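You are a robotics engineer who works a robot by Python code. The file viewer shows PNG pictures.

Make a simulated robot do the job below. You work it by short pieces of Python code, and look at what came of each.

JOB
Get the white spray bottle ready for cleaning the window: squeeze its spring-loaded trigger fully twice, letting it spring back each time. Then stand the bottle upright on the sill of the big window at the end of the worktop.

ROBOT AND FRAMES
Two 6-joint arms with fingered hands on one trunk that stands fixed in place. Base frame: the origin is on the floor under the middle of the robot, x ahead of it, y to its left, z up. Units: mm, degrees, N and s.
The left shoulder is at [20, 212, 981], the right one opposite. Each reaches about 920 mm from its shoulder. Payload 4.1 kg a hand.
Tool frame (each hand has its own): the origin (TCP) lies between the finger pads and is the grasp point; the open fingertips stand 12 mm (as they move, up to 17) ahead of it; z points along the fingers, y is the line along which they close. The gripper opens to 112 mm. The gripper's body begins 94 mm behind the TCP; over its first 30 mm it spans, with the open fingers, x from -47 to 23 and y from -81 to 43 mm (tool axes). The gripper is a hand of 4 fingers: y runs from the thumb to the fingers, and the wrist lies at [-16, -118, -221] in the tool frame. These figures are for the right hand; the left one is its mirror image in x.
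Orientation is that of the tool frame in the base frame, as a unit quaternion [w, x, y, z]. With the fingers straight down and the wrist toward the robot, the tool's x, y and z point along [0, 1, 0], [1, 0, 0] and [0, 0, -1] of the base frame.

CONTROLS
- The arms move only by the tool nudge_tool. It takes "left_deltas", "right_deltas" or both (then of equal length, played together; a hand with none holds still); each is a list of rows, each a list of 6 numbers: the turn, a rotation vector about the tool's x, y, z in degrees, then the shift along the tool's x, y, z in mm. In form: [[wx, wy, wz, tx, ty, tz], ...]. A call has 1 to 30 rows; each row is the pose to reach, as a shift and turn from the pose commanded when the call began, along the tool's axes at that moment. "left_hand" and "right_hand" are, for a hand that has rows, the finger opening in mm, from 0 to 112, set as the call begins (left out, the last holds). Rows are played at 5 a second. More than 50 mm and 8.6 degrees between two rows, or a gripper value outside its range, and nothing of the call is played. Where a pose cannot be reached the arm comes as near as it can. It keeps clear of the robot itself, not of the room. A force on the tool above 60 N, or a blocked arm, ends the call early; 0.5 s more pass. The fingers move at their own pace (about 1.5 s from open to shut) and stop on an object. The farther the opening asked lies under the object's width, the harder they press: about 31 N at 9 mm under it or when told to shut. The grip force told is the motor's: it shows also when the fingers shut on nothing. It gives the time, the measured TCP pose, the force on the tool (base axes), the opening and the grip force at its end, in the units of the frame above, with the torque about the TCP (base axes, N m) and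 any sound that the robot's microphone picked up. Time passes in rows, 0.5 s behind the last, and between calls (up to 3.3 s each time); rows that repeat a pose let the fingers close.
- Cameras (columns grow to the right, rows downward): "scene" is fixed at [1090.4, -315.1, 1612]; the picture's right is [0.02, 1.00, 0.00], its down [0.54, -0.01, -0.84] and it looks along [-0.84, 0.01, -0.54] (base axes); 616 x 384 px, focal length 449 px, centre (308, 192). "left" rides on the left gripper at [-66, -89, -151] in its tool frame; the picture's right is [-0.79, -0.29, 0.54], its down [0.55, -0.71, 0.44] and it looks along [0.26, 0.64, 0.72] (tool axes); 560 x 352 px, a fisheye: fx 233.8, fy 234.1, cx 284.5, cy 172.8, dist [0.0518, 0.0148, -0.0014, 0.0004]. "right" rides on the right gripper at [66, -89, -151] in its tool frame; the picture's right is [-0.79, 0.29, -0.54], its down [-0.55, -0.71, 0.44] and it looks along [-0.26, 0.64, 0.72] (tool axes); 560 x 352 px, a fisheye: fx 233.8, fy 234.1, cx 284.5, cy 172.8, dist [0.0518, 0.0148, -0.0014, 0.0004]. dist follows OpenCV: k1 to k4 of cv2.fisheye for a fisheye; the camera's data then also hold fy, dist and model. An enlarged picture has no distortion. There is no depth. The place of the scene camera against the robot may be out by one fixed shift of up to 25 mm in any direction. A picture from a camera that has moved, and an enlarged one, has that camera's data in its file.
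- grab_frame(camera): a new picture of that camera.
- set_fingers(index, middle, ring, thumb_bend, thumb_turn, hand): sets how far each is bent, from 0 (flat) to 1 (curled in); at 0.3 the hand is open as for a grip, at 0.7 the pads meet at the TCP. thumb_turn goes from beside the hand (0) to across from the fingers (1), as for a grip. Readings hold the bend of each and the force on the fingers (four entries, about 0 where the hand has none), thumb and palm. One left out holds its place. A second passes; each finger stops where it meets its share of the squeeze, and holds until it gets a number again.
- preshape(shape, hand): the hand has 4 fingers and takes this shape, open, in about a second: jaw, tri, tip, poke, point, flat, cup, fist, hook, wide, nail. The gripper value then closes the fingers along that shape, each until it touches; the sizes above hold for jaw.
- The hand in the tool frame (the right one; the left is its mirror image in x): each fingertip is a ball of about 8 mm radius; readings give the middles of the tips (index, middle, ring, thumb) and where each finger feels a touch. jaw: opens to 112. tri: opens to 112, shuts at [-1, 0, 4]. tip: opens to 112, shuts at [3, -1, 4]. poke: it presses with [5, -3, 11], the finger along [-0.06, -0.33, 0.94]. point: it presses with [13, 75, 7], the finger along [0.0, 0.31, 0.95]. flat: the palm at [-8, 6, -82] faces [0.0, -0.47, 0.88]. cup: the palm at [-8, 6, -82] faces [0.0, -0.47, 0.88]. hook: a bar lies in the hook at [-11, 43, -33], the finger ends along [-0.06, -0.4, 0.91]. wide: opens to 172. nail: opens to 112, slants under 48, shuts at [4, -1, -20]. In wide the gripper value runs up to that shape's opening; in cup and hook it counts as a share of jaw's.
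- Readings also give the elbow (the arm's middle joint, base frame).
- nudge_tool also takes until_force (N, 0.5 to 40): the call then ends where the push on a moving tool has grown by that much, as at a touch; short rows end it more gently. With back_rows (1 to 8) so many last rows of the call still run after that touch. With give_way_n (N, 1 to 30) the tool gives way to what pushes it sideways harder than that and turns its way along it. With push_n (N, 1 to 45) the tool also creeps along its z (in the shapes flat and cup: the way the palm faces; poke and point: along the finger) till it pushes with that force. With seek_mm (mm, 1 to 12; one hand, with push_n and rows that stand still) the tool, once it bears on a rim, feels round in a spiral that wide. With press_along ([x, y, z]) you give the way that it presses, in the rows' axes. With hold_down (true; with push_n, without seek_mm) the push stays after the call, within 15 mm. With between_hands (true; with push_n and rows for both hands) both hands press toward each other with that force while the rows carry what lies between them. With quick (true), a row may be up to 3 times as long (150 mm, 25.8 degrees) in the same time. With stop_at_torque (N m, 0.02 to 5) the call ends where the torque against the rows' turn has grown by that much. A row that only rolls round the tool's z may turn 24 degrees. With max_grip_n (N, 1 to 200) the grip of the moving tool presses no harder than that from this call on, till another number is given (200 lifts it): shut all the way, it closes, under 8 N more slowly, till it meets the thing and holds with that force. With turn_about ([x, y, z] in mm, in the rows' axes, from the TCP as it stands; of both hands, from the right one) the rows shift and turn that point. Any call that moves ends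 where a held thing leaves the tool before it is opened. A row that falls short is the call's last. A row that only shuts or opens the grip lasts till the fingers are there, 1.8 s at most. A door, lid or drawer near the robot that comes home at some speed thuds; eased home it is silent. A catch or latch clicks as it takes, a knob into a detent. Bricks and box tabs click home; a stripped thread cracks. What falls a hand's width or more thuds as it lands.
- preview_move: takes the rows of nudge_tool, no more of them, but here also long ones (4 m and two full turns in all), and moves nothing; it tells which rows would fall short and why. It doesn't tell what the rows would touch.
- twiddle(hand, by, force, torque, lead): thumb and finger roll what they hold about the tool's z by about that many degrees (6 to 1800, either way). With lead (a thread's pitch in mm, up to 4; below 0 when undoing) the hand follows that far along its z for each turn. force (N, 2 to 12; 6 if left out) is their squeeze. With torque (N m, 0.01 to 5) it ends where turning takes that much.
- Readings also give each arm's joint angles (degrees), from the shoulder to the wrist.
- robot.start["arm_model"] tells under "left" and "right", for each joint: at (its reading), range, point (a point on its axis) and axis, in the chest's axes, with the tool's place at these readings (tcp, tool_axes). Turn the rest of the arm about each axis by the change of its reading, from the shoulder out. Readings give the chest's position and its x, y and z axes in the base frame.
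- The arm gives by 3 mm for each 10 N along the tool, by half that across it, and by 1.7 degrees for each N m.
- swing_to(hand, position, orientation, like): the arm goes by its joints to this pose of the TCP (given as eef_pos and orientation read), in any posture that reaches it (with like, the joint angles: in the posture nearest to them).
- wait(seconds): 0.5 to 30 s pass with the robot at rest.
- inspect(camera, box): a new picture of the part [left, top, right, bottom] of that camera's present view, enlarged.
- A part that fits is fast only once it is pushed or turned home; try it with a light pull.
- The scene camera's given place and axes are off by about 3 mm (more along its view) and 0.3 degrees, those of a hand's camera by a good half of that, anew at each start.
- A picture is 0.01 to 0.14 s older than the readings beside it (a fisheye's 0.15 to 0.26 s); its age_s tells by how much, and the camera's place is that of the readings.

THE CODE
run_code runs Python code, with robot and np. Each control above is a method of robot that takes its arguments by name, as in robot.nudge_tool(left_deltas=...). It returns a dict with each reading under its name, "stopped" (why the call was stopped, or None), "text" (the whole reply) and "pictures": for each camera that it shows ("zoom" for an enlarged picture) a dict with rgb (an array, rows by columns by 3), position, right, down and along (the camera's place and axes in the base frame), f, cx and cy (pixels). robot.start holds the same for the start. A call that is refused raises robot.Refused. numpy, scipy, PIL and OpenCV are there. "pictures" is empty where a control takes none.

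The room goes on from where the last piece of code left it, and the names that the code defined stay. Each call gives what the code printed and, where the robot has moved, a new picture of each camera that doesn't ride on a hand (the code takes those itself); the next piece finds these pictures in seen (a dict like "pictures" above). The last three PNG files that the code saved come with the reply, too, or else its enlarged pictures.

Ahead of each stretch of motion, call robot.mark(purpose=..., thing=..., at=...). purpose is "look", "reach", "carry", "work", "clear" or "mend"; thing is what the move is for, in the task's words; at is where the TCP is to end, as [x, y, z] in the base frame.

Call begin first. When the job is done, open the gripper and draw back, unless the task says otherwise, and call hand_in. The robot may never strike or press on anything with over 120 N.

Request:
begin()

```text
The code runs in /workdir/runs/start0.
t: 0.0
left_eef_pos: [320.8, -19.0, 1253.4]
left_orientation: [0.0, 0.86, 0.511, -0.001]
left_ft_force: [0.5, -0.1, 0.8]
left_ft_torque: [0.03, 0.0, 0.0]
left_gripper_width: 111.5
left_grasp_force: 0.1
left_shape: jaw
left_bend: [0.3, 0.3, 0.3, 0.3, 0.97]
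left_finger forces: [0.0, 0.0, 0.0, 0.1, 0.0, 0.0]
left_fingertips: [[-12.3, 63.2, 3.9], [11.5, 64.5, 4.2], [33.9, 64.1, -0.6], [0.6, -63.8, 2.2]]
left_joint angles: [-65.6, 8.5, 0.0, 85.8, -30.2, 73.9, 36.7]
left_elbow: [55.2, 258.8, 1350.2]
right_eef_pos: [305.6, -347.5, 1254.6]
right_orientation: [0.0, 0.86, 0.51, 0.0]
right_ft_force: [0.2, -0.6, 0.0]
right_ft_torque: [0.03, 0.02, 0.03]
right_gripper_width: 111.6
right_grasp_force: 0.1
right_shape: jaw
right_bend: [0.3, 0.3, 0.3, 0.3, 0.97]
right_finger forces: [0.1, 0.0, 0.1, 0.0, 0.1, 0.0]
right_fingertips: [[12.3, 62.7, 4.0], [-11.2, 64.0, 4.5], [-33.6, 63.9, 0.0], [0.0, -65.7, 2.3]]
right_joint angles: [-37.2, -17.1, 0.0, 97.1, -48.9, 91.3, 54.6]
right_elbow: [-39.6, -381.3, 1309.1]
chest position: [0.4, 0.4, 980.2]
chest axes: [[1.0, 0.0, 0.0], [0.0, 1.0, 0.0], [0.0, 0.0, 1.0]]
at 0 s; pictures: scene
```

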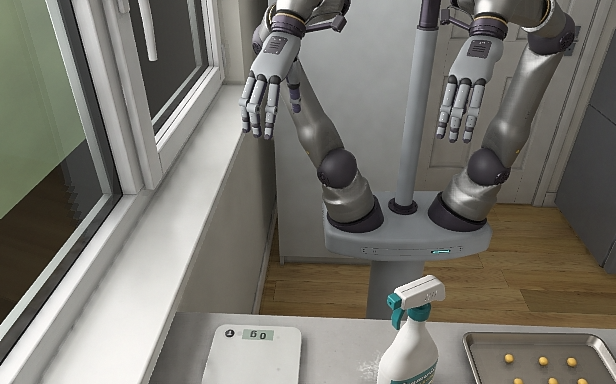

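```python
import numpy as np, json
from PIL import Image
print(robot.start.keys())
print(robot.start["arm_model"])
def save(p,name,scale=1):
    im=Image.fromarray(p['rgb'].astype(np.uint8))
    if scale!=1: im=im.resize((int(im.width*scale),int(im.height*scale)),Image.LANCZOS)
    im.save(name)
P={}
for c in ['scene','left','right']:
    r=robot.grab_frame(camera=c)
    p=r['pictures'][c]; P[c]=p
    print(c,{k:v for k,v in p.items() if k!='rgb'})
    save(p,c+'.png',2)
```

```text
dict_keys(['stopped', 'text', 't', 'left_eef_pos', 'left_orientation', 'left_ft_force', 'left_ft_torque', 'left_gripper_width', 'left_grasp_force', 'left_shape', 'left_bend', 'left_finger forces', 'left_fingertips', 'left_joint angles', 'left_elbow', 'right_eef_pos', 'right_orientation', 'right_ft_force', 'right_ft_torque', 'right_gripper_width', 'right_grasp_force', 'right_shape', 'right_bend', 'right_finger forces', 'right_fingertips', 'right_joint angles', 'right_elbow', 'chest position', 'chest axes', 'pictures', 'arm_model'])
{'left': {'at': [-65.6, 8.5, 0.0, 85.76, -30.15, 73.88, 36.73], 'range': [[-129.0, 129.0], [-84.0, 118.0], [0.0, 0.0], [2.0, 147.0], [-164.0, 164.0], [-115.0, 115.0], [-172.0, 172.0]], 'point': [[20.0, 156.6, -151.4], [20.0, 211.9, 0.0], [26.8, 235.7, 108.9], [57.6, 258.5, 369.2], [95.7, 189.7, 425.8], [224.6, 51.7, 494.4], [261.6, 31.6, 438.5]], 'axis': [[0.0, 0.3429, 0.9394], [0.9107, 0.3881, -0.1417], [0.0, 0.0, 0.0], [0.9107, 0.3881, -0.1417], [-0.412, 0.8785, -0.2417], [0.8028, 0.4755, 0.3597], [-0.5284, 0.288, 0.7987]], 'slides': [False, False, False, False, False, False, False], 'tcp': [320.5, -19.3, 273.1], 'tool_axes': [[0.4783, 0.8782, -0.0002], [0.8782, -0.4783, -0.0001], [-0.0002, -0.0002, -1.0]]}, 'right': {'at': [-37.22, -17.05, 0.0, 97.11, -48.87, 91.26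, 54.57], 'range': [[-129.0, 129.0], [-84.0, 118.0], [0.0, 0.0], [2.0, 147.0], [-164.0, 164.0], [-115.0, 115.0], [-172.0, 172.0]], 'point': [[20.0, -156.6, -151.4], [20.0, -211.9, 0.0], [-6.1, -267.1, 93.5], [-39.3, -379.9, 328.9], [26.2, -350.7, 394.1], [194.4, -306.5, 494.7], [231.4, -326.6, 438.8]], 'axis': [[0.0, 0.3429, -0.9394], [-0.6048, 0.7481, 0.2731], [0.0, 0.0, 0.0], [-0.6048, 0.7481, 0.2731], [0.7844, 0.5005, 0.3664], [-0.2943, 0.8203, -0.4904], [0.5287, -0.2877, -0.7986]], 'slides': [False, False, False, False, False, False, False], 'tcp': [306.2, -348.5, 273.4], 'tool_axes': [[0.4782, 0.8783, 0.0001], [0.8783, -0.4782, 0.0001], [0.0001, 0.0, -1.0]]}}
scene {'position': array([1090.4, -315.1, 1612. ]), 'right': array([0.0163, 0.9999, 0.    ]), 'down': array([ 0.5402, -0.0088, -0.8415]), 'along': array([-0.8414,  0.0137, -0.5402]), 'f': 449.3, 'cx': 308.0, 'cy': 192.0, 'age_s': 0.053}
left {'position': array([ 211.1,  -34.1, 1404.2]), 'right': array([-0.6315, -0.5581, -0.5383]), 'down': array([-0.359 ,  0.8258, -0.4349]), 'along': array([ 0.6873, -0.0814, -0.7218]), 'f': 233.8, 'cx': 284.5, 'cy': 172.8, 'fy': 234.1, 'dist': array([ 0.0518,  0.0148, -0.0014,  0.0004]), 'model': 'fisheye', 'age_s': 0.232}
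right {'position': array([ 259.6, -248.6, 1404.8]), 'right': array([-0.1277, -0.832 ,  0.5399]), 'down': array([-0.8882, -0.1464, -0.4356]), 'along': array([ 0.4415, -0.5351, -0.7202]), 'f': 233.8, 'cx': 284.5, 'cy': 172.8, 'fy': 234.1, 'dist': array([ 0.0518,  0.0148, -0.0014,  0.0004]), 'model': 'fisheye', 'age_s': 0.2}
at 0 s; pictures: scene.png, left.png, right.png
```

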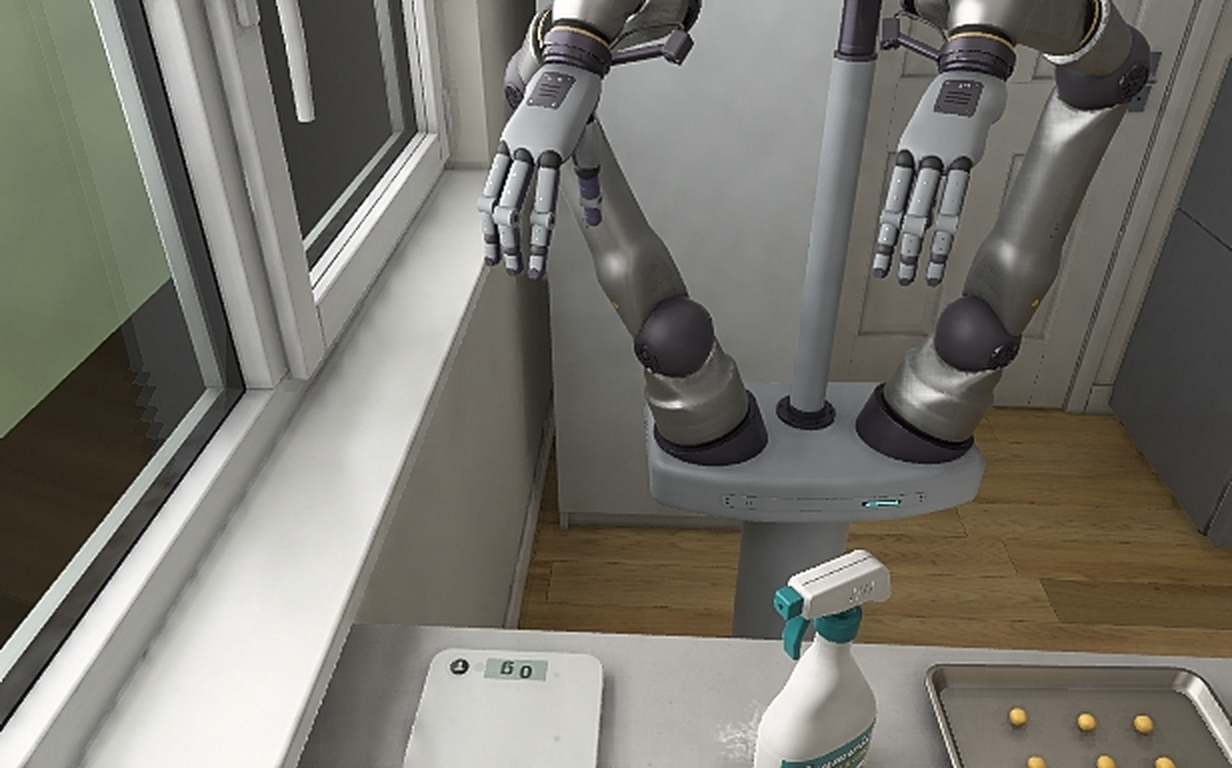

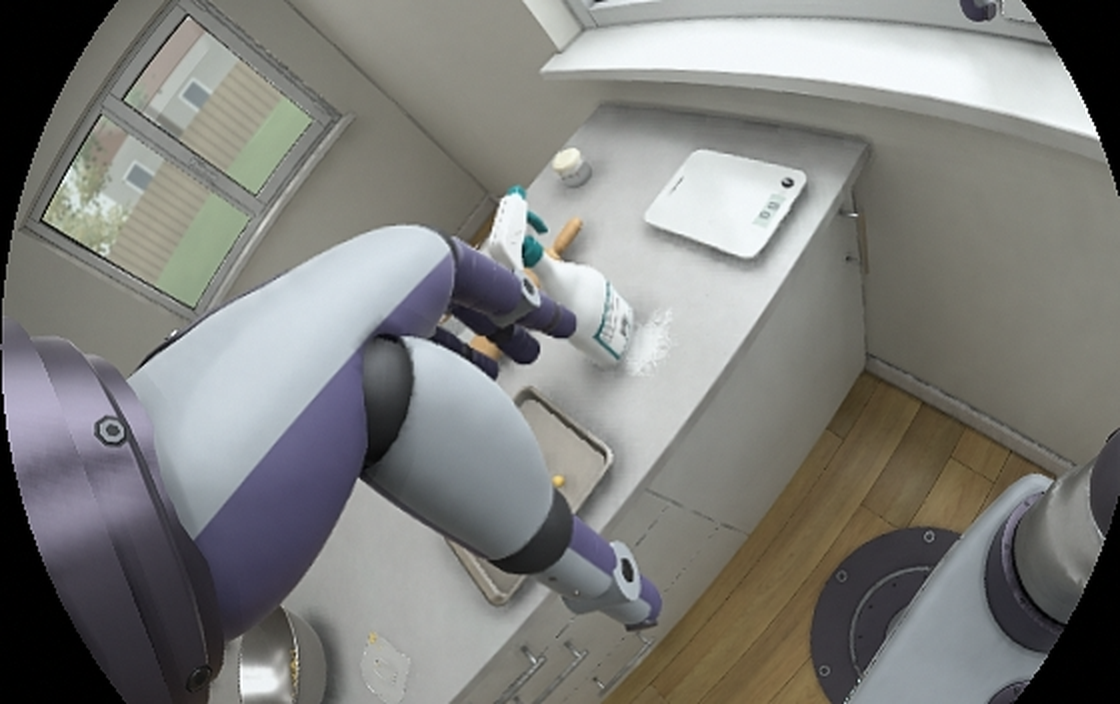

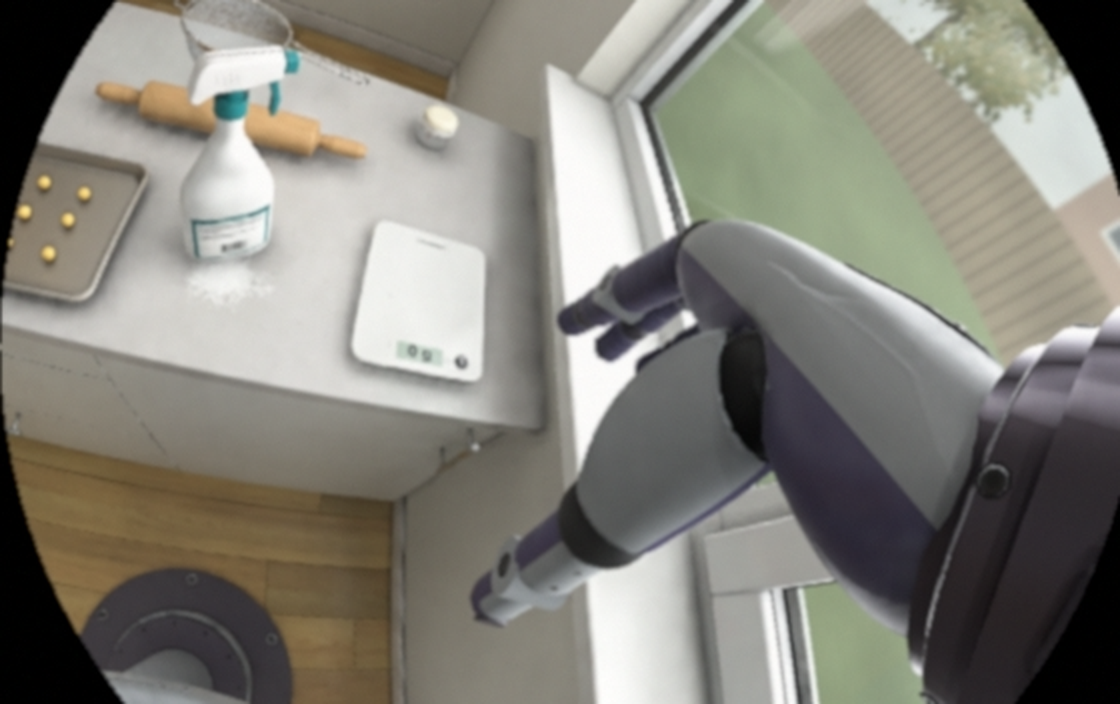

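```python
Z={}
for c,box in [('scene',[360,264,480,384]),('left',[225,80,345,200]),('right',[60,15,180,145])]:
    r=robot.inspect(camera=c,box=box)
    p=r['pictures']['zoom']; Z[c]=p
    print(c,p['rgb'].shape,{k:v for k,v in p.items() if k!='rgb'})
    save(p,'z_'+c+'.png',1)
```

```text
scene (384, 616, 3) {'position': array([1090.4, -315.1, 1612. ]), 'right': array([0.0163, 0.9999, 0.    ]), 'down': array([ 0.5402, -0.0088, -0.8415]), 'along': array([-0.8414,  0.0137, -0.5402]), 'f': 1437.9, 'cx': -50.4, 'cy': -230.4, 'age_s': 0.053}
left (560, 560, 3) {'position': array([ 211.1,  -34.1, 1404.2]), 'right': array([-0.6315, -0.5581, -0.5383]), 'down': array([-0.359 ,  0.8258, -0.4349]), 'along': array([ 0.6873, -0.0814, -0.7218]), 'f': 1023.1, 'cx': 277.2, 'cy': 435.2, 'age_s': 0.232}
right (560, 560, 3) {'position': array([ 259.6, -248.6, 1404.8]), 'right': array([-0.1277, -0.832 ,  0.5399]), 'down': array([-0.8882, -0.1464, -0.4356]), 'along': array([ 0.4415, -0.5351, -0.7202]), 'f': 519.3, 'cx': 806.7, 'cy': 595.8, 'age_s': 0.2}
at 0 s; pictures: z_scene.png, z_left.png, z_right.png
```

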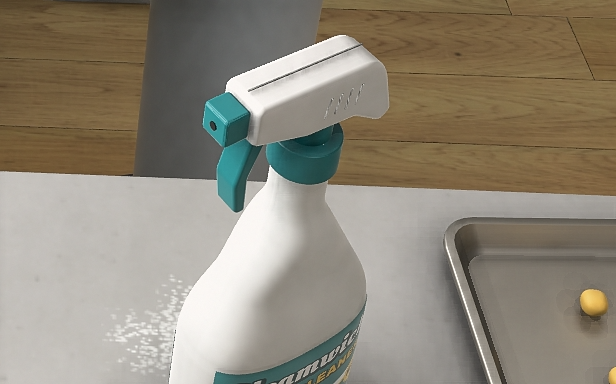

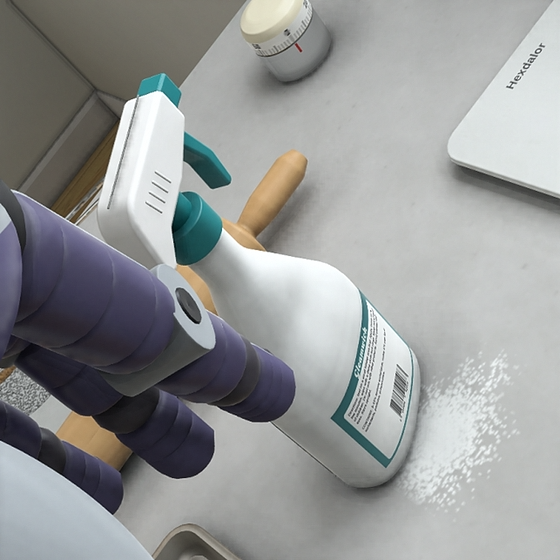

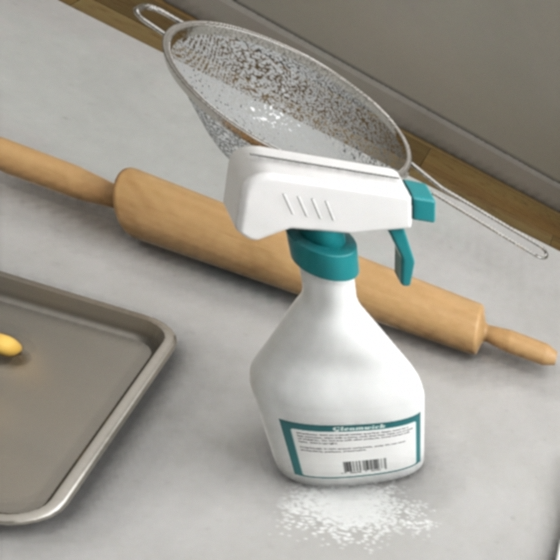

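```python
Z2={}
for c,box,s in [('scene',[380,268,455,340],2),('left',[235,86,285,136],1.5),('right',[90,18,155,72],1.5)]:
    r=robot.inspect(camera=c,box=box)
    p=r['pictures']['zoom']; Z2[c]=p
    print(c,p['rgb'].shape,{k:v for k,v in p.items() if k!='rgb'})
    save(p,'z_'+c+'.png',2)
```

```text
scene (384, 616, 3) {'position': array([1090.4, -315.1, 1612. ]), 'right': array([0.0163, 0.9999, 0.    ]), 'down': array([ 0.5402, -0.0088, -0.8415]), 'along': array([-0.8414,  0.0137, -0.5402]), 'f': 2396.4, 'cx': -276.0, 'cy': -405.3, 'age_s': 0.053}
left (560, 560, 3) {'position': array([ 211.1,  -34.1, 1404.2]), 'right': array([-0.6315, -0.5581, -0.5383]), 'down': array([-0.359 ,  0.8258, -0.4349]), 'along': array([ 0.6873, -0.0814, -0.7218]), 'f': 2089.1, 'cx': 510.8, 'cy': 853.2, 'age_s': 0.232}
right (560, 560, 3) {'position': array([ 259.6, -248.6, 1404.8]), 'right': array([-0.1277, -0.832 ,  0.5399]), 'down': array([-0.8882, -0.1464, -0.4356]), 'along': array([ 0.4415, -0.5351, -0.7202]), 'f': 981.9, 'cx': 1190.5, 'cy': 998.2, 'age_s': 0.2}
at 0 s; pictures: z_scene.png, z_left.png, z_right.png
```

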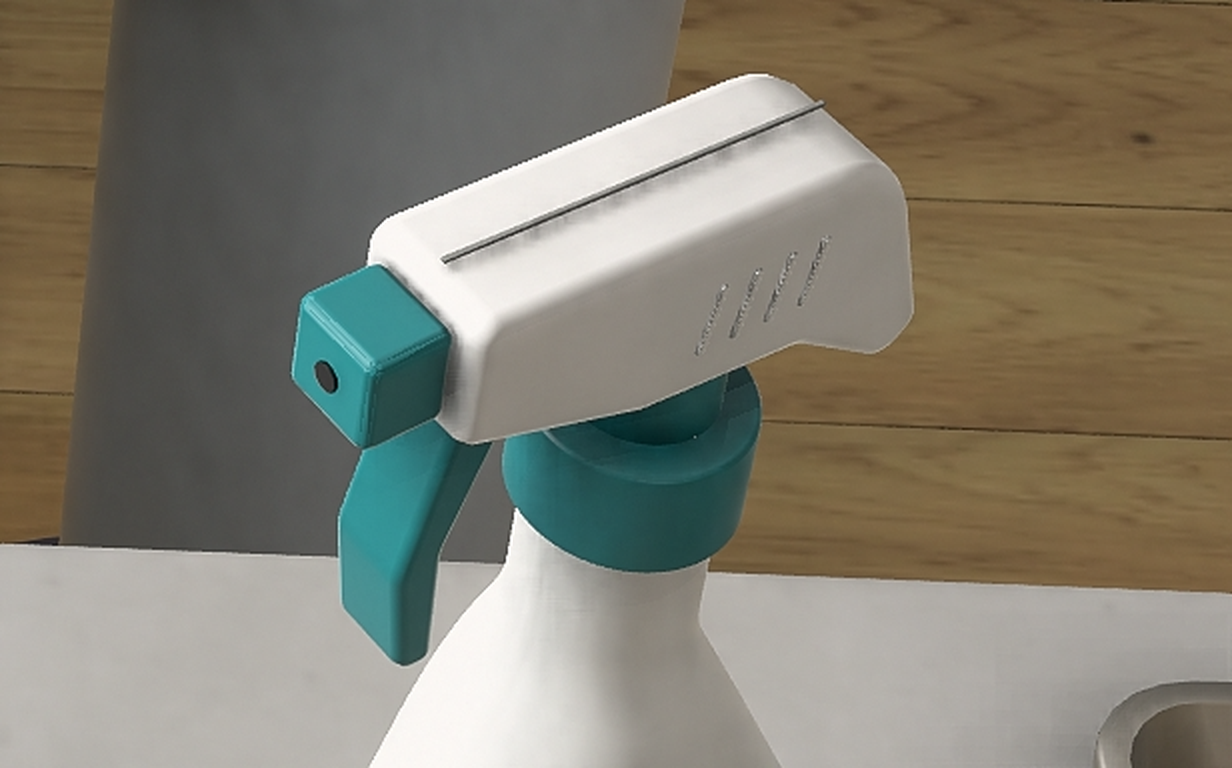

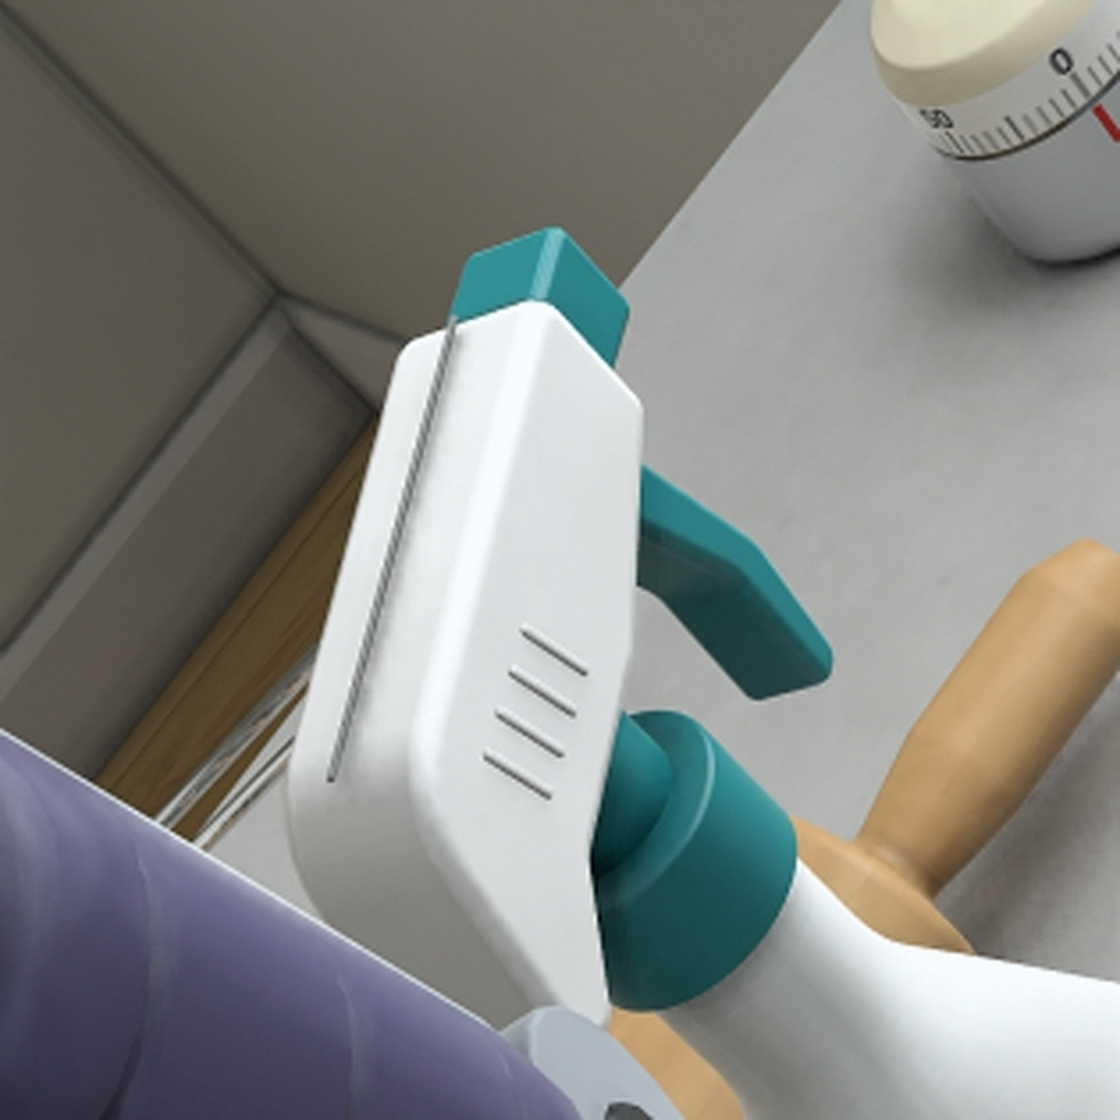

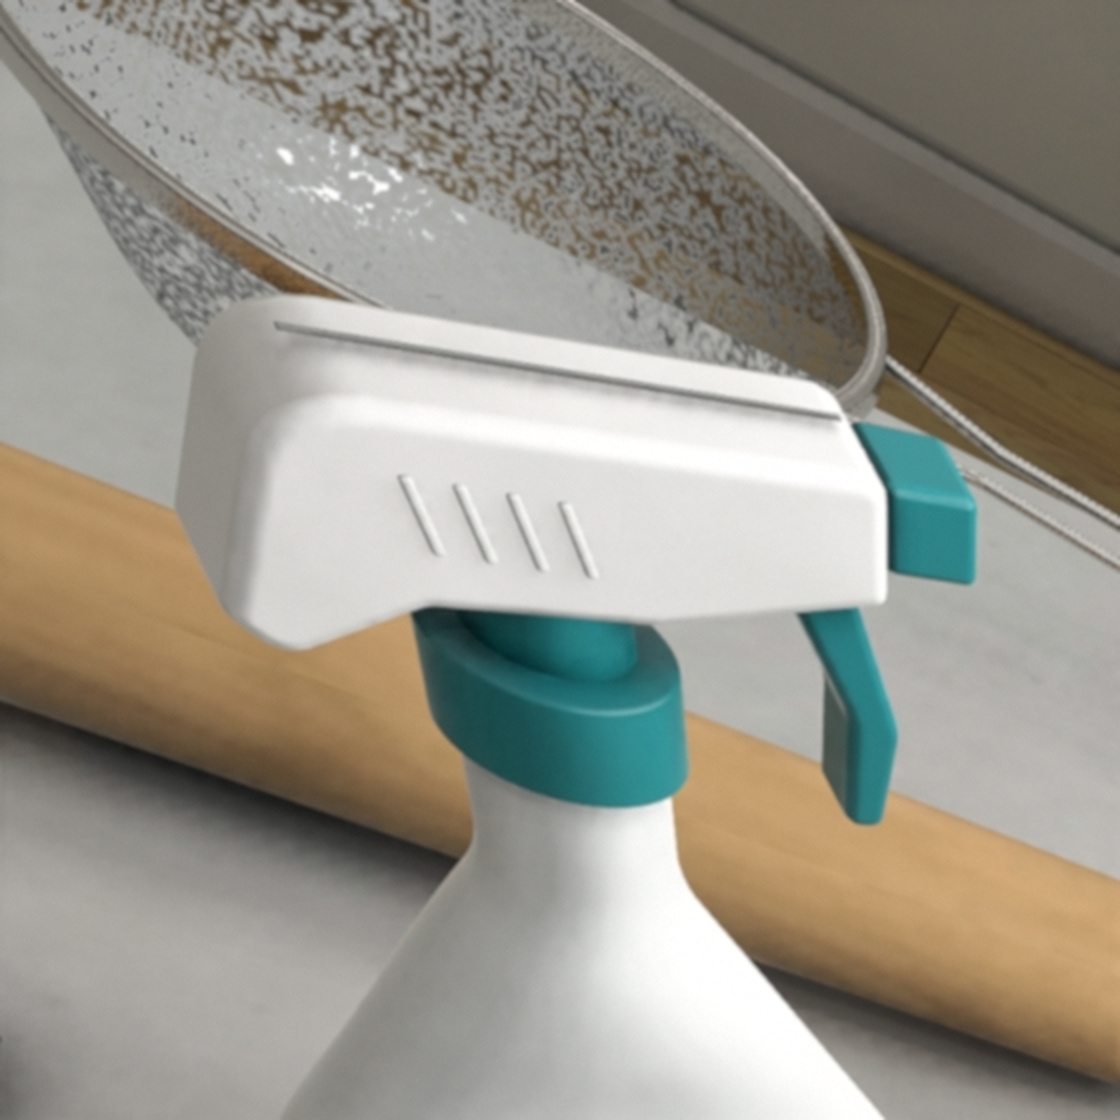

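```python
import cv2
def ray(p,u,v,s=1):
    u=(u+0.5)/s-0.5; v=(v+0.5)/s-0.5
    if p.get('model')=='fisheye':
        K=np.array([[p['f'],0,p['cx']],[0,p['fy'],p['cy']],[0,0,1.]])
        xy=cv2.fisheye.undistortPoints(np.array([[[u,v]]],float),K,np.array(p['dist']))[0,0]
    else:
        xy=((u-p['cx'])/p['f'],(v-p['cy'])/p['f'])
    d=xy[0]*np.array(p['right'])+xy[1]*np.array(p['down'])+np.array(p['along'])
    return np.array(p['position'],float),d/np.linalg.norm(d)
def tri(rays):
    A=np.zeros((3,3));b=np.zeros(3)
    for o,d in rays:
        M=np.eye(3)-np.outer(d,d);A+=M;b+=M@o
    x=np.linalg.solve(A,b)
    return x,[round(float(np.linalg.norm((np.eye(3)-np.outer(d,d))@(x-o))),1) for o,d in rays]
def proj(p,X,s=1):
    X=np.atleast_2d(X)-p['position']
    c=np.stack([X@p['right'],X@p['down'],X@p['along']],1)
    if p.get('model')=='fisheye':
        r=np.hypot(c[:,0],c[:,1]); th=np.arctan2(r,c[:,2]);k=p['dist']
        td=th*(1+k[0]*th**2+k[1]*th**4+k[2]*th**6+k[3]*th**8)
        uv=np.stack([p['f']*td*c[:,0]/r+p['cx'],p['fy']*td*c[:,1]/r+p['cy']],1)
    else:
        uv=np.stack([p['f']*c[:,0]/c[:,2]+p['cx'],p['f']*c[:,1]/c[:,2]+p['cy']],1)
    return (uv+0.5)*s-0.5
def onz(r,z):
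    o,d=r; return o+d*(z-o[2])/d[2]
np.set_printoptions(precision=1,suppress=True)
feat={'seam_rear':((331,780),(276,325),(823,103)),
'seam_front':((454,319),(839,417),(443,261)),
'rib1top':((487,756),(404,478),None),'rib1bot':((550,797),(440,553),None),
'rib4top':((524,628),(564,504),None),'rib4bot':((586,673),(594,576),None),
'noz_top_front_right':((556,230),(972,503),(303,297)),
'noz_bot_front_right':((629,303),(973,582),(294,373)),
'noz_top_front_left':((470,258),(938,438),(374,368)),
'trig_tip_front_right':((832,668),(880,820),None),
'trig_knee_front_right':((757,545),(895,735),(340,517)),
'trig_tip_back_right':((755,699),(855,822),None),
}
F={}
for k,(l,r_,s_) in feat.items():
    x,e=tri([ray(Z2['left'],*l,2),ray(Z2['right'],*r_,2)])
    F[k]=x
    if s_:
        o,d=ray(Z2['scene'],*s_,2)
        off=(np.eye(3)-np.outer(d,d))@(x-o)
        x3,e3=tri([ray(Z2['left'],*l,2),ray(Z2['right'],*r_,2),(o,d)])
        print(k,x,e,'scene off',off,x3,e3)
    else: print(k,x,e)
```

```text
seam_rear [ 626.6 -116.1 1149. ] [0.4, 0.4] scene off [11.3  5.5 -9.4] [ 614.8 -118.3 1156.4] [4.4, 2.1, 2.9]
seam_front [ 657.3 -173.8 1152.8] [0.6, 0.6] scene off [10.6  5.7 -8.7] [ 646.1 -175.1 1159.2] [4.6, 1.3, 4.0]
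rib1top [ 620.3 -129.2 1138.2] [0.5, 0.5]
rib1bot [ 622.1 -131.3 1126.8] [0.6, 0.6]
rib4top [ 628.3 -145.2 1138.8] [0.5, 0.5]
rib4bot [ 630.4 -147.2 1127.1] [0.6, 0.6]
noz_top_front_right [ 658.8 -191.3 1147.7] [0.6, 0.6] scene off [10.8  6.  -8.9] [ 647.6 -192.5 1154.3] [4.9, 1.2, 4.6]
noz_bot_front_right [ 658.2 -191.8 1134.3] [0.7, 0.7] scene off [10.3  5.4 -8.4] [ 647.8 -192.9 1140.7] [4.5, 1.2, 4.2]
noz_top_front_left [ 670.5 -184.8 1148.5] [0.7, 0.7] scene off [10.2  5.6 -8.1] [ 659.9 -186.  1154.5] [4.5, 1.3, 4.1]
trig_tip_front_right [ 657.5 -178.5 1079.3] [1.3, 1.3]
trig_knee_front_right [ 654.2 -181.5 1101.7] [0.8, 0.8] scene off [10.9  5.6 -8.3] [ 643.8 -182.8 1108.8] [4.6, 1.5, 4.3]
trig_tip_back_right [ 667.9 -172.6 1073.8] [3.0, 3.0]
at 0 s; pictures: none, as the robot has not moved
```

```python
Z3={}
for c,box,s in [('scene',[0,0,320,384],2),('left',[255,0,460,150],2),('right',[170,10,380,230],2)]:
    r=robot.inspect(camera=c,box=box)
    p=r['pictures']['zoom']; Z3[c]=p
    print(c,p['rgb'].shape,{k:v for k,v in p.items() if k!='rgb'})
    save(p,'z_'+c+'.png',2)
```

```text
scene (384, 616, 3) {'position': array([1090.4, -315.1, 1612. ]), 'right': array([0., 1., 0.]), 'down': array([ 0.5, -0. , -0.8]), 'along': array([-0.8,  0. , -0.5]), 'f': 449.3, 'cx': 308.0, 'cy': 192.0, 'age_s': 0.053}
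left (560, 560, 3) {'position': array([ 211.1,  -34.1, 1404.2]), 'right': array([-0.6, -0.6, -0.5]), 'down': array([-0.4,  0.8, -0.4]), 'along': array([ 0.7, -0.1, -0.7]), 'f': 453.6, 'cx': 67.7, 'cy': 544.0, 'age_s': 0.232}
right (560, 560, 3) {'position': array([ 259.6, -248.6, 1404.8]), 'right': array([-0.1, -0.8,  0.5]), 'down': array([-0.9, -0.1, -0.4]), 'along': array([ 0.4, -0.5, -0.7]), 'f': 492.3, 'cx': 308.0, 'cy': 428.6, 'age_s': 0.2}
at 0 s; pictures: z_scene.png, z_left.png, z_right.png
```

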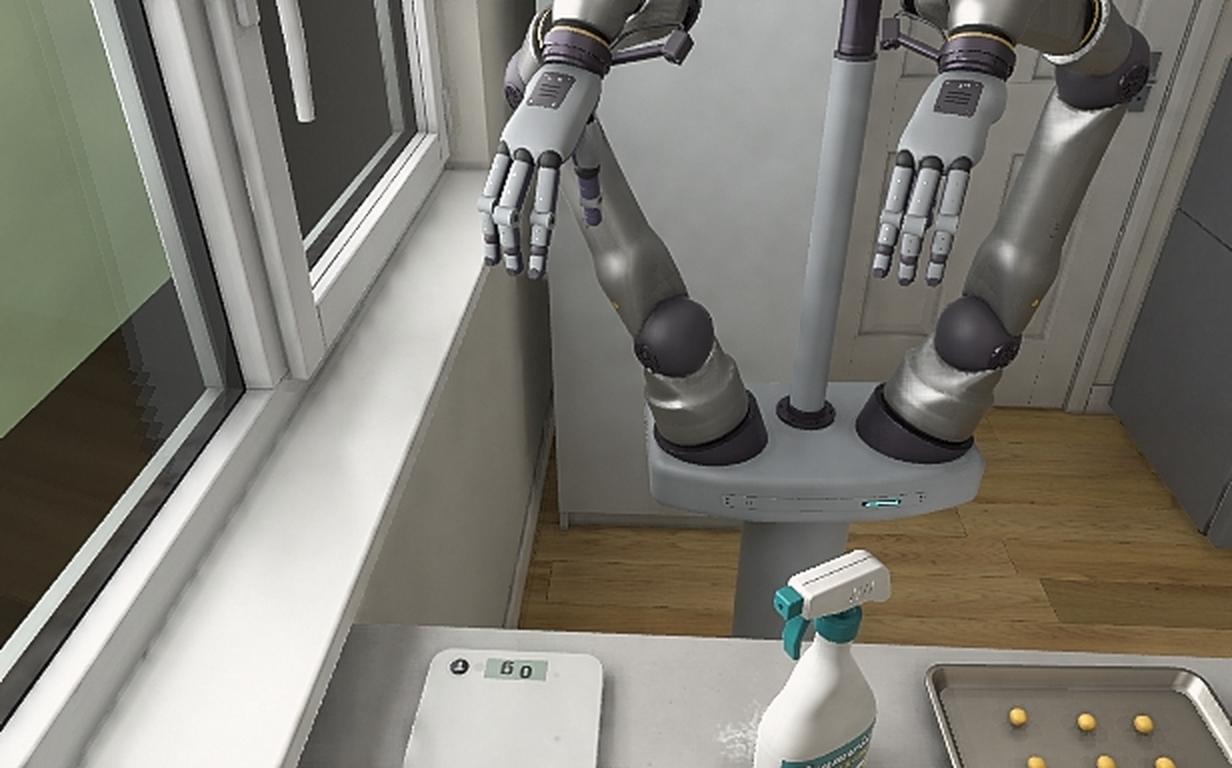

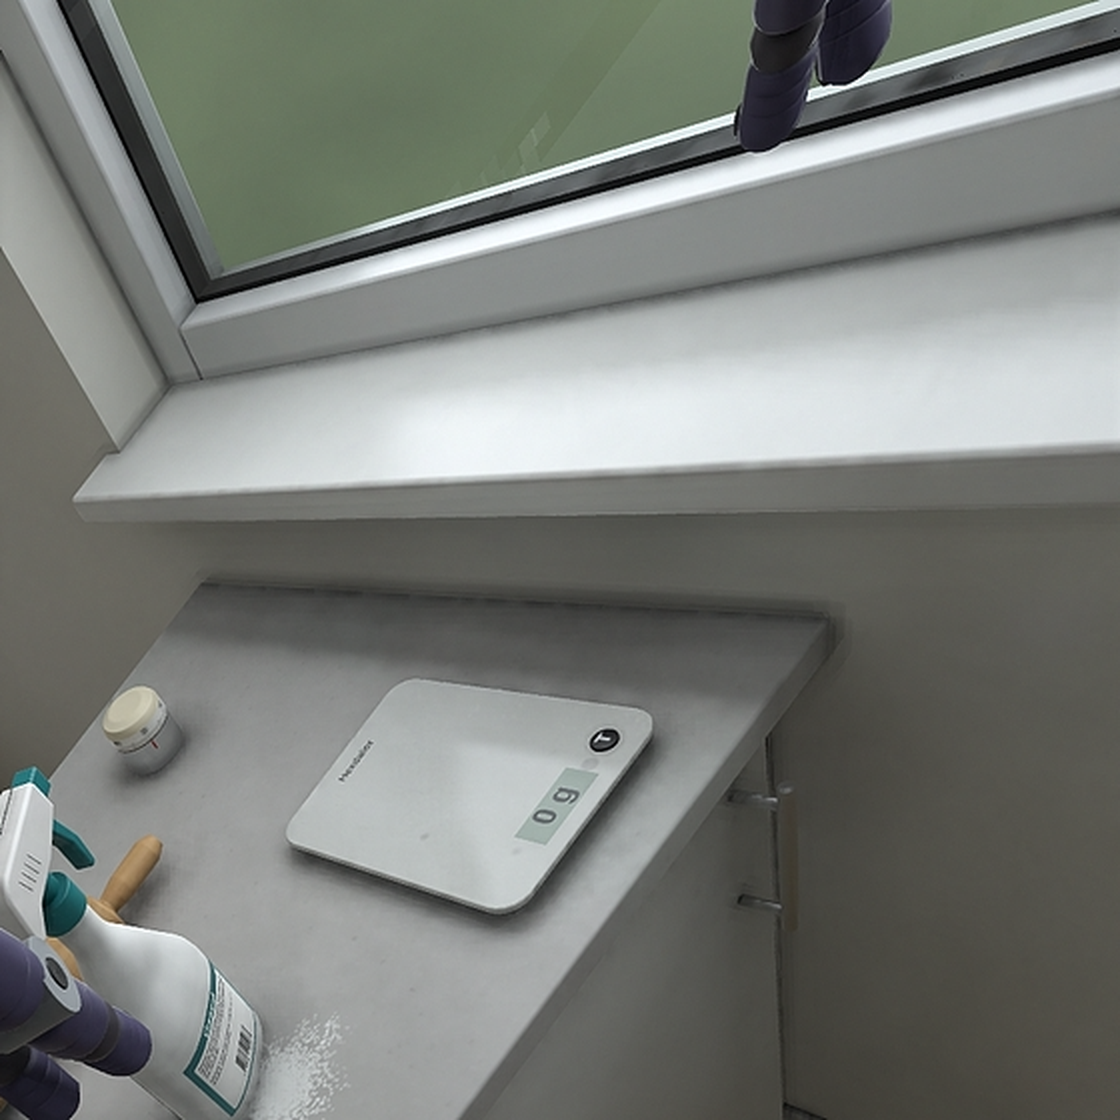

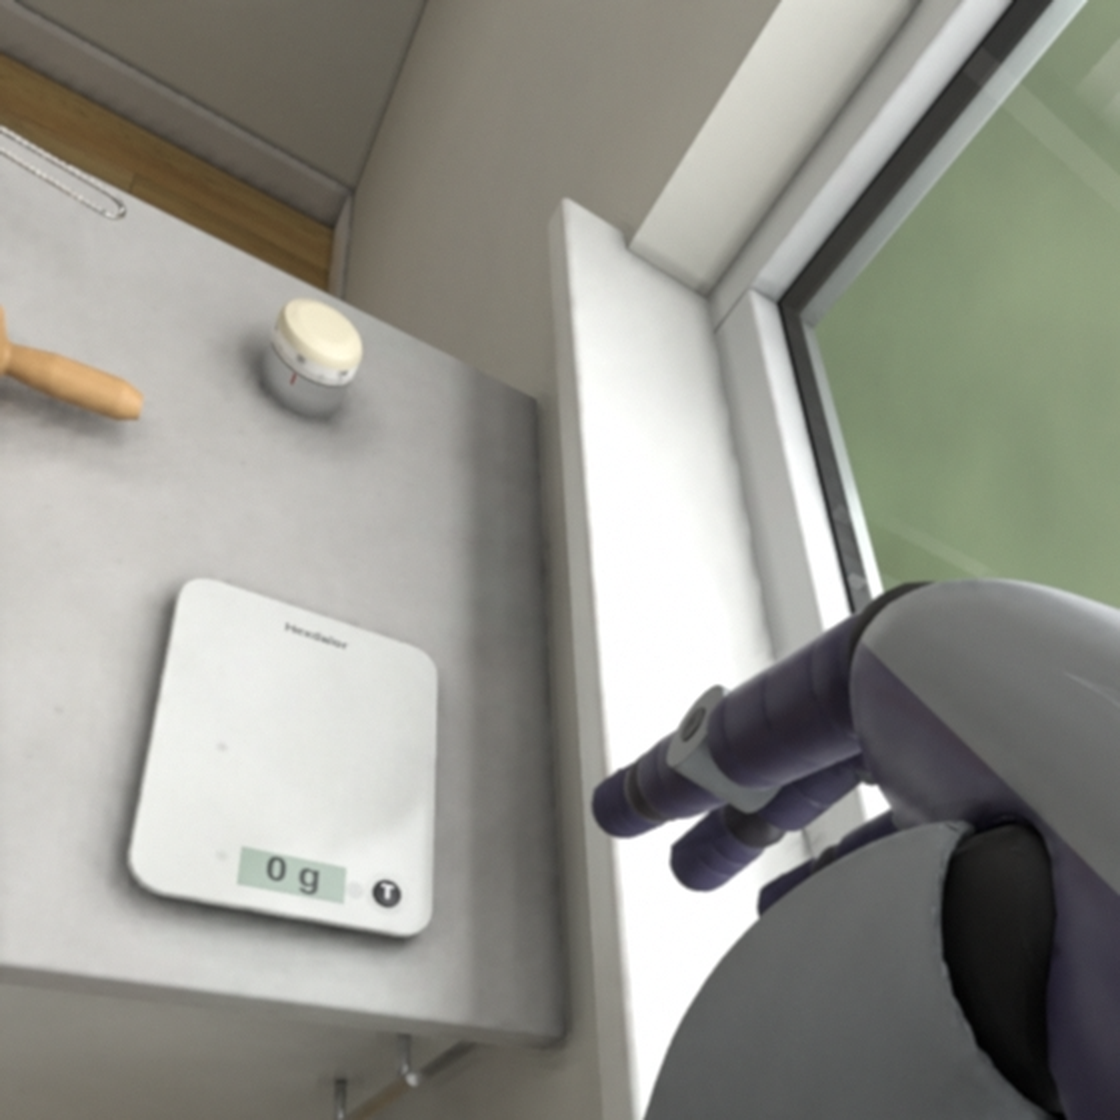

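```python
feat2={'sill_front_far':((76,498),(567,199)),
'sill_reveal':((118,452),(629,247)),
'sill_back_far':((169,384),(708,297)),
'frame_joint':((201,379),(716,331)),
'frame_top':((181,325),(751,291)),
'gasket':((199,301),(779,303)),
'wt_far':((203,582),(537,400)),
'wt_near':((828,617),(565,1033)),
'T':((604,740),(387,893)),
'scale0':((544,817),(276,869)),
'disp1':((514,836),(241,847)),'disp2':((545,845),(237,885)),'disp3':((598,774),(344,903)),'disp4':((567,768),(346,866)),
'spot':((424,836),(222,746)),
}
for k,(l,r_) in feat2.items():
    x,e=tri([ray(Z3['left'],*l,2),ray(Z3['right'],*r_,2)]);F[k]=x;print(k,x,e)
o,d=ray(P['scene'],459,666,2); x=F['T']; print((np.eye(3)-np.outer(d,d))@(x-o))
from scipy.spatial.transform import Rotation as Rot
def Rq(q): return Rot.from_quat([q[1],q[2],q[3],q[0]]).as_matrix()
st=robot.start
for h in ['left','right']:
    R=Rq(st[h+'_orientation']);t=np.array(st[h+'_eef_pos'])
    tips=np.array(st[h+'_fingertips'])@R.T+t
    print(h,tips,proj(P['scene'],tips,2))
for c,box,s in [('scene',[225,70,315,150],2),('scene',[420,70,510,150],2)]:
    r=robot.inspect(camera=c,box=box)
    p=r['pictures']['zoom']; Z3[c+str(box[0])]=p
    save(p,'z_'+c+str(box[0])+'.png',2)
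```

```text
sill_front_far [1087.9 -563.4 1039.7] [2.5, 2.5]
sill_reveal [1076.5 -624.2 1037.2] [2.1, 2.1]
sill_back_far [1057.4 -700.3 1043.4] [1.4, 1.4]
frame_joint [1015.5 -701.9 1040.4] [2.3, 2.3]
frame_top [1000.3 -696.1 1090.2] [1.1, 1.1]
gasket [ 998.  -722.6 1092.6] [2.7, 2.7]
wt_far [1048.6 -614.3  890.1] [2.2, 2.2]
wt_near [ 442.8 -580.6  875.2] [2.7, 2.7]
T [ 517.3 -453.   896.5] [1.4, 1.4]
scale0 [ 523.9 -387.8  895.6] [1.1, 1.1]
disp1 [ 533.3 -367.5  898.5] [0.9, 0.9]
disp2 [ 511.3 -367.   895.5] [0.7, 0.7]
disp3 [ 508.2 -427.4  894.5] [1.4, 1.4]
disp4 [ 530.8 -428.3  895.8] [2.2, 2.2]
spot [ 596.9 -354.3  898.6] [1.1, 1.1]
[ 15.7   5.4 -14.3]
left [[ 370.4  -60.  1249.5]
 [ 382.9  -39.7 1249.1]
 [ 393.3  -19.9 1253.9]
 [ 265.    12.  1251.3]] [[888.1 288.4]
 [914.7 295. ]
 [941.8 295.3]
 [931.8 238.5]]
right [[ 366.5 -366.8 1250.6]
 [ 356.4 -388.  1250.1]
 [ 345.6 -407.6 1254.6]
 [ 248.  -316.  1252.3]] [[545.5 287.8]
 [522.6 283.4]
 [501.6 273.8]
 [602.  232.9]]
at 0 s; pictures: z_scene225.png, z_scene420.png
```

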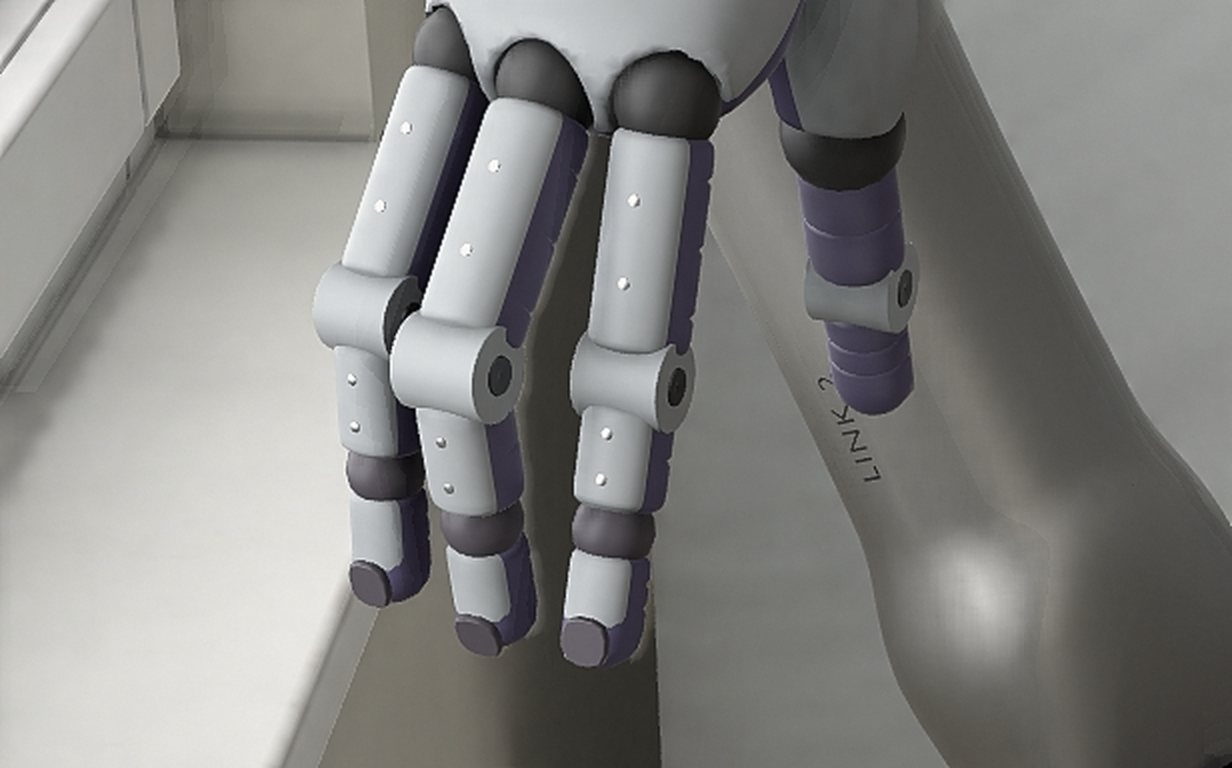

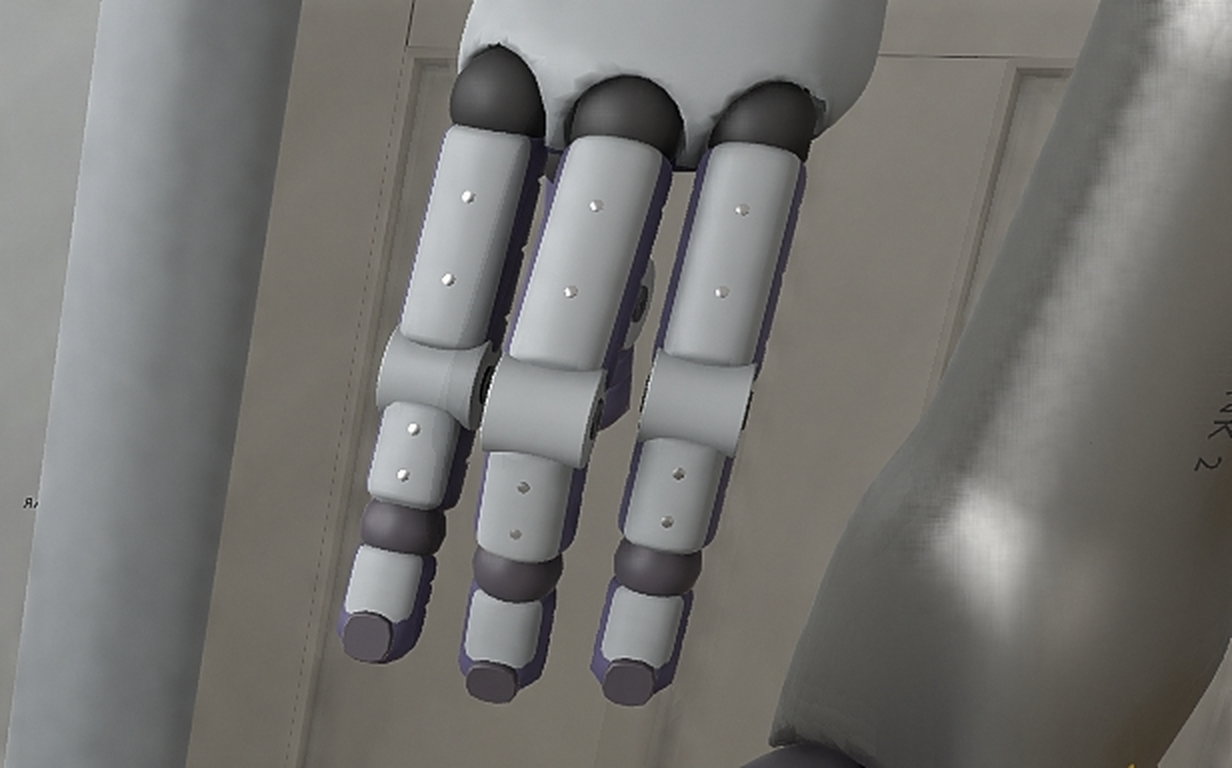

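```python
for c,box,s in [('scene',[200,310,310,384],2),('left',[360,78,410,128],2),('right',[170,155,250,200],2)]:
    r=robot.inspect(camera=c,box=box)
    p=r['pictures']['zoom']; Z3[c+'_sc']=p
    save(p,'z_'+c+'.png',2)
```

```text
at 0 s; pictures: z_scene.png, z_left.png, z_right.png
```

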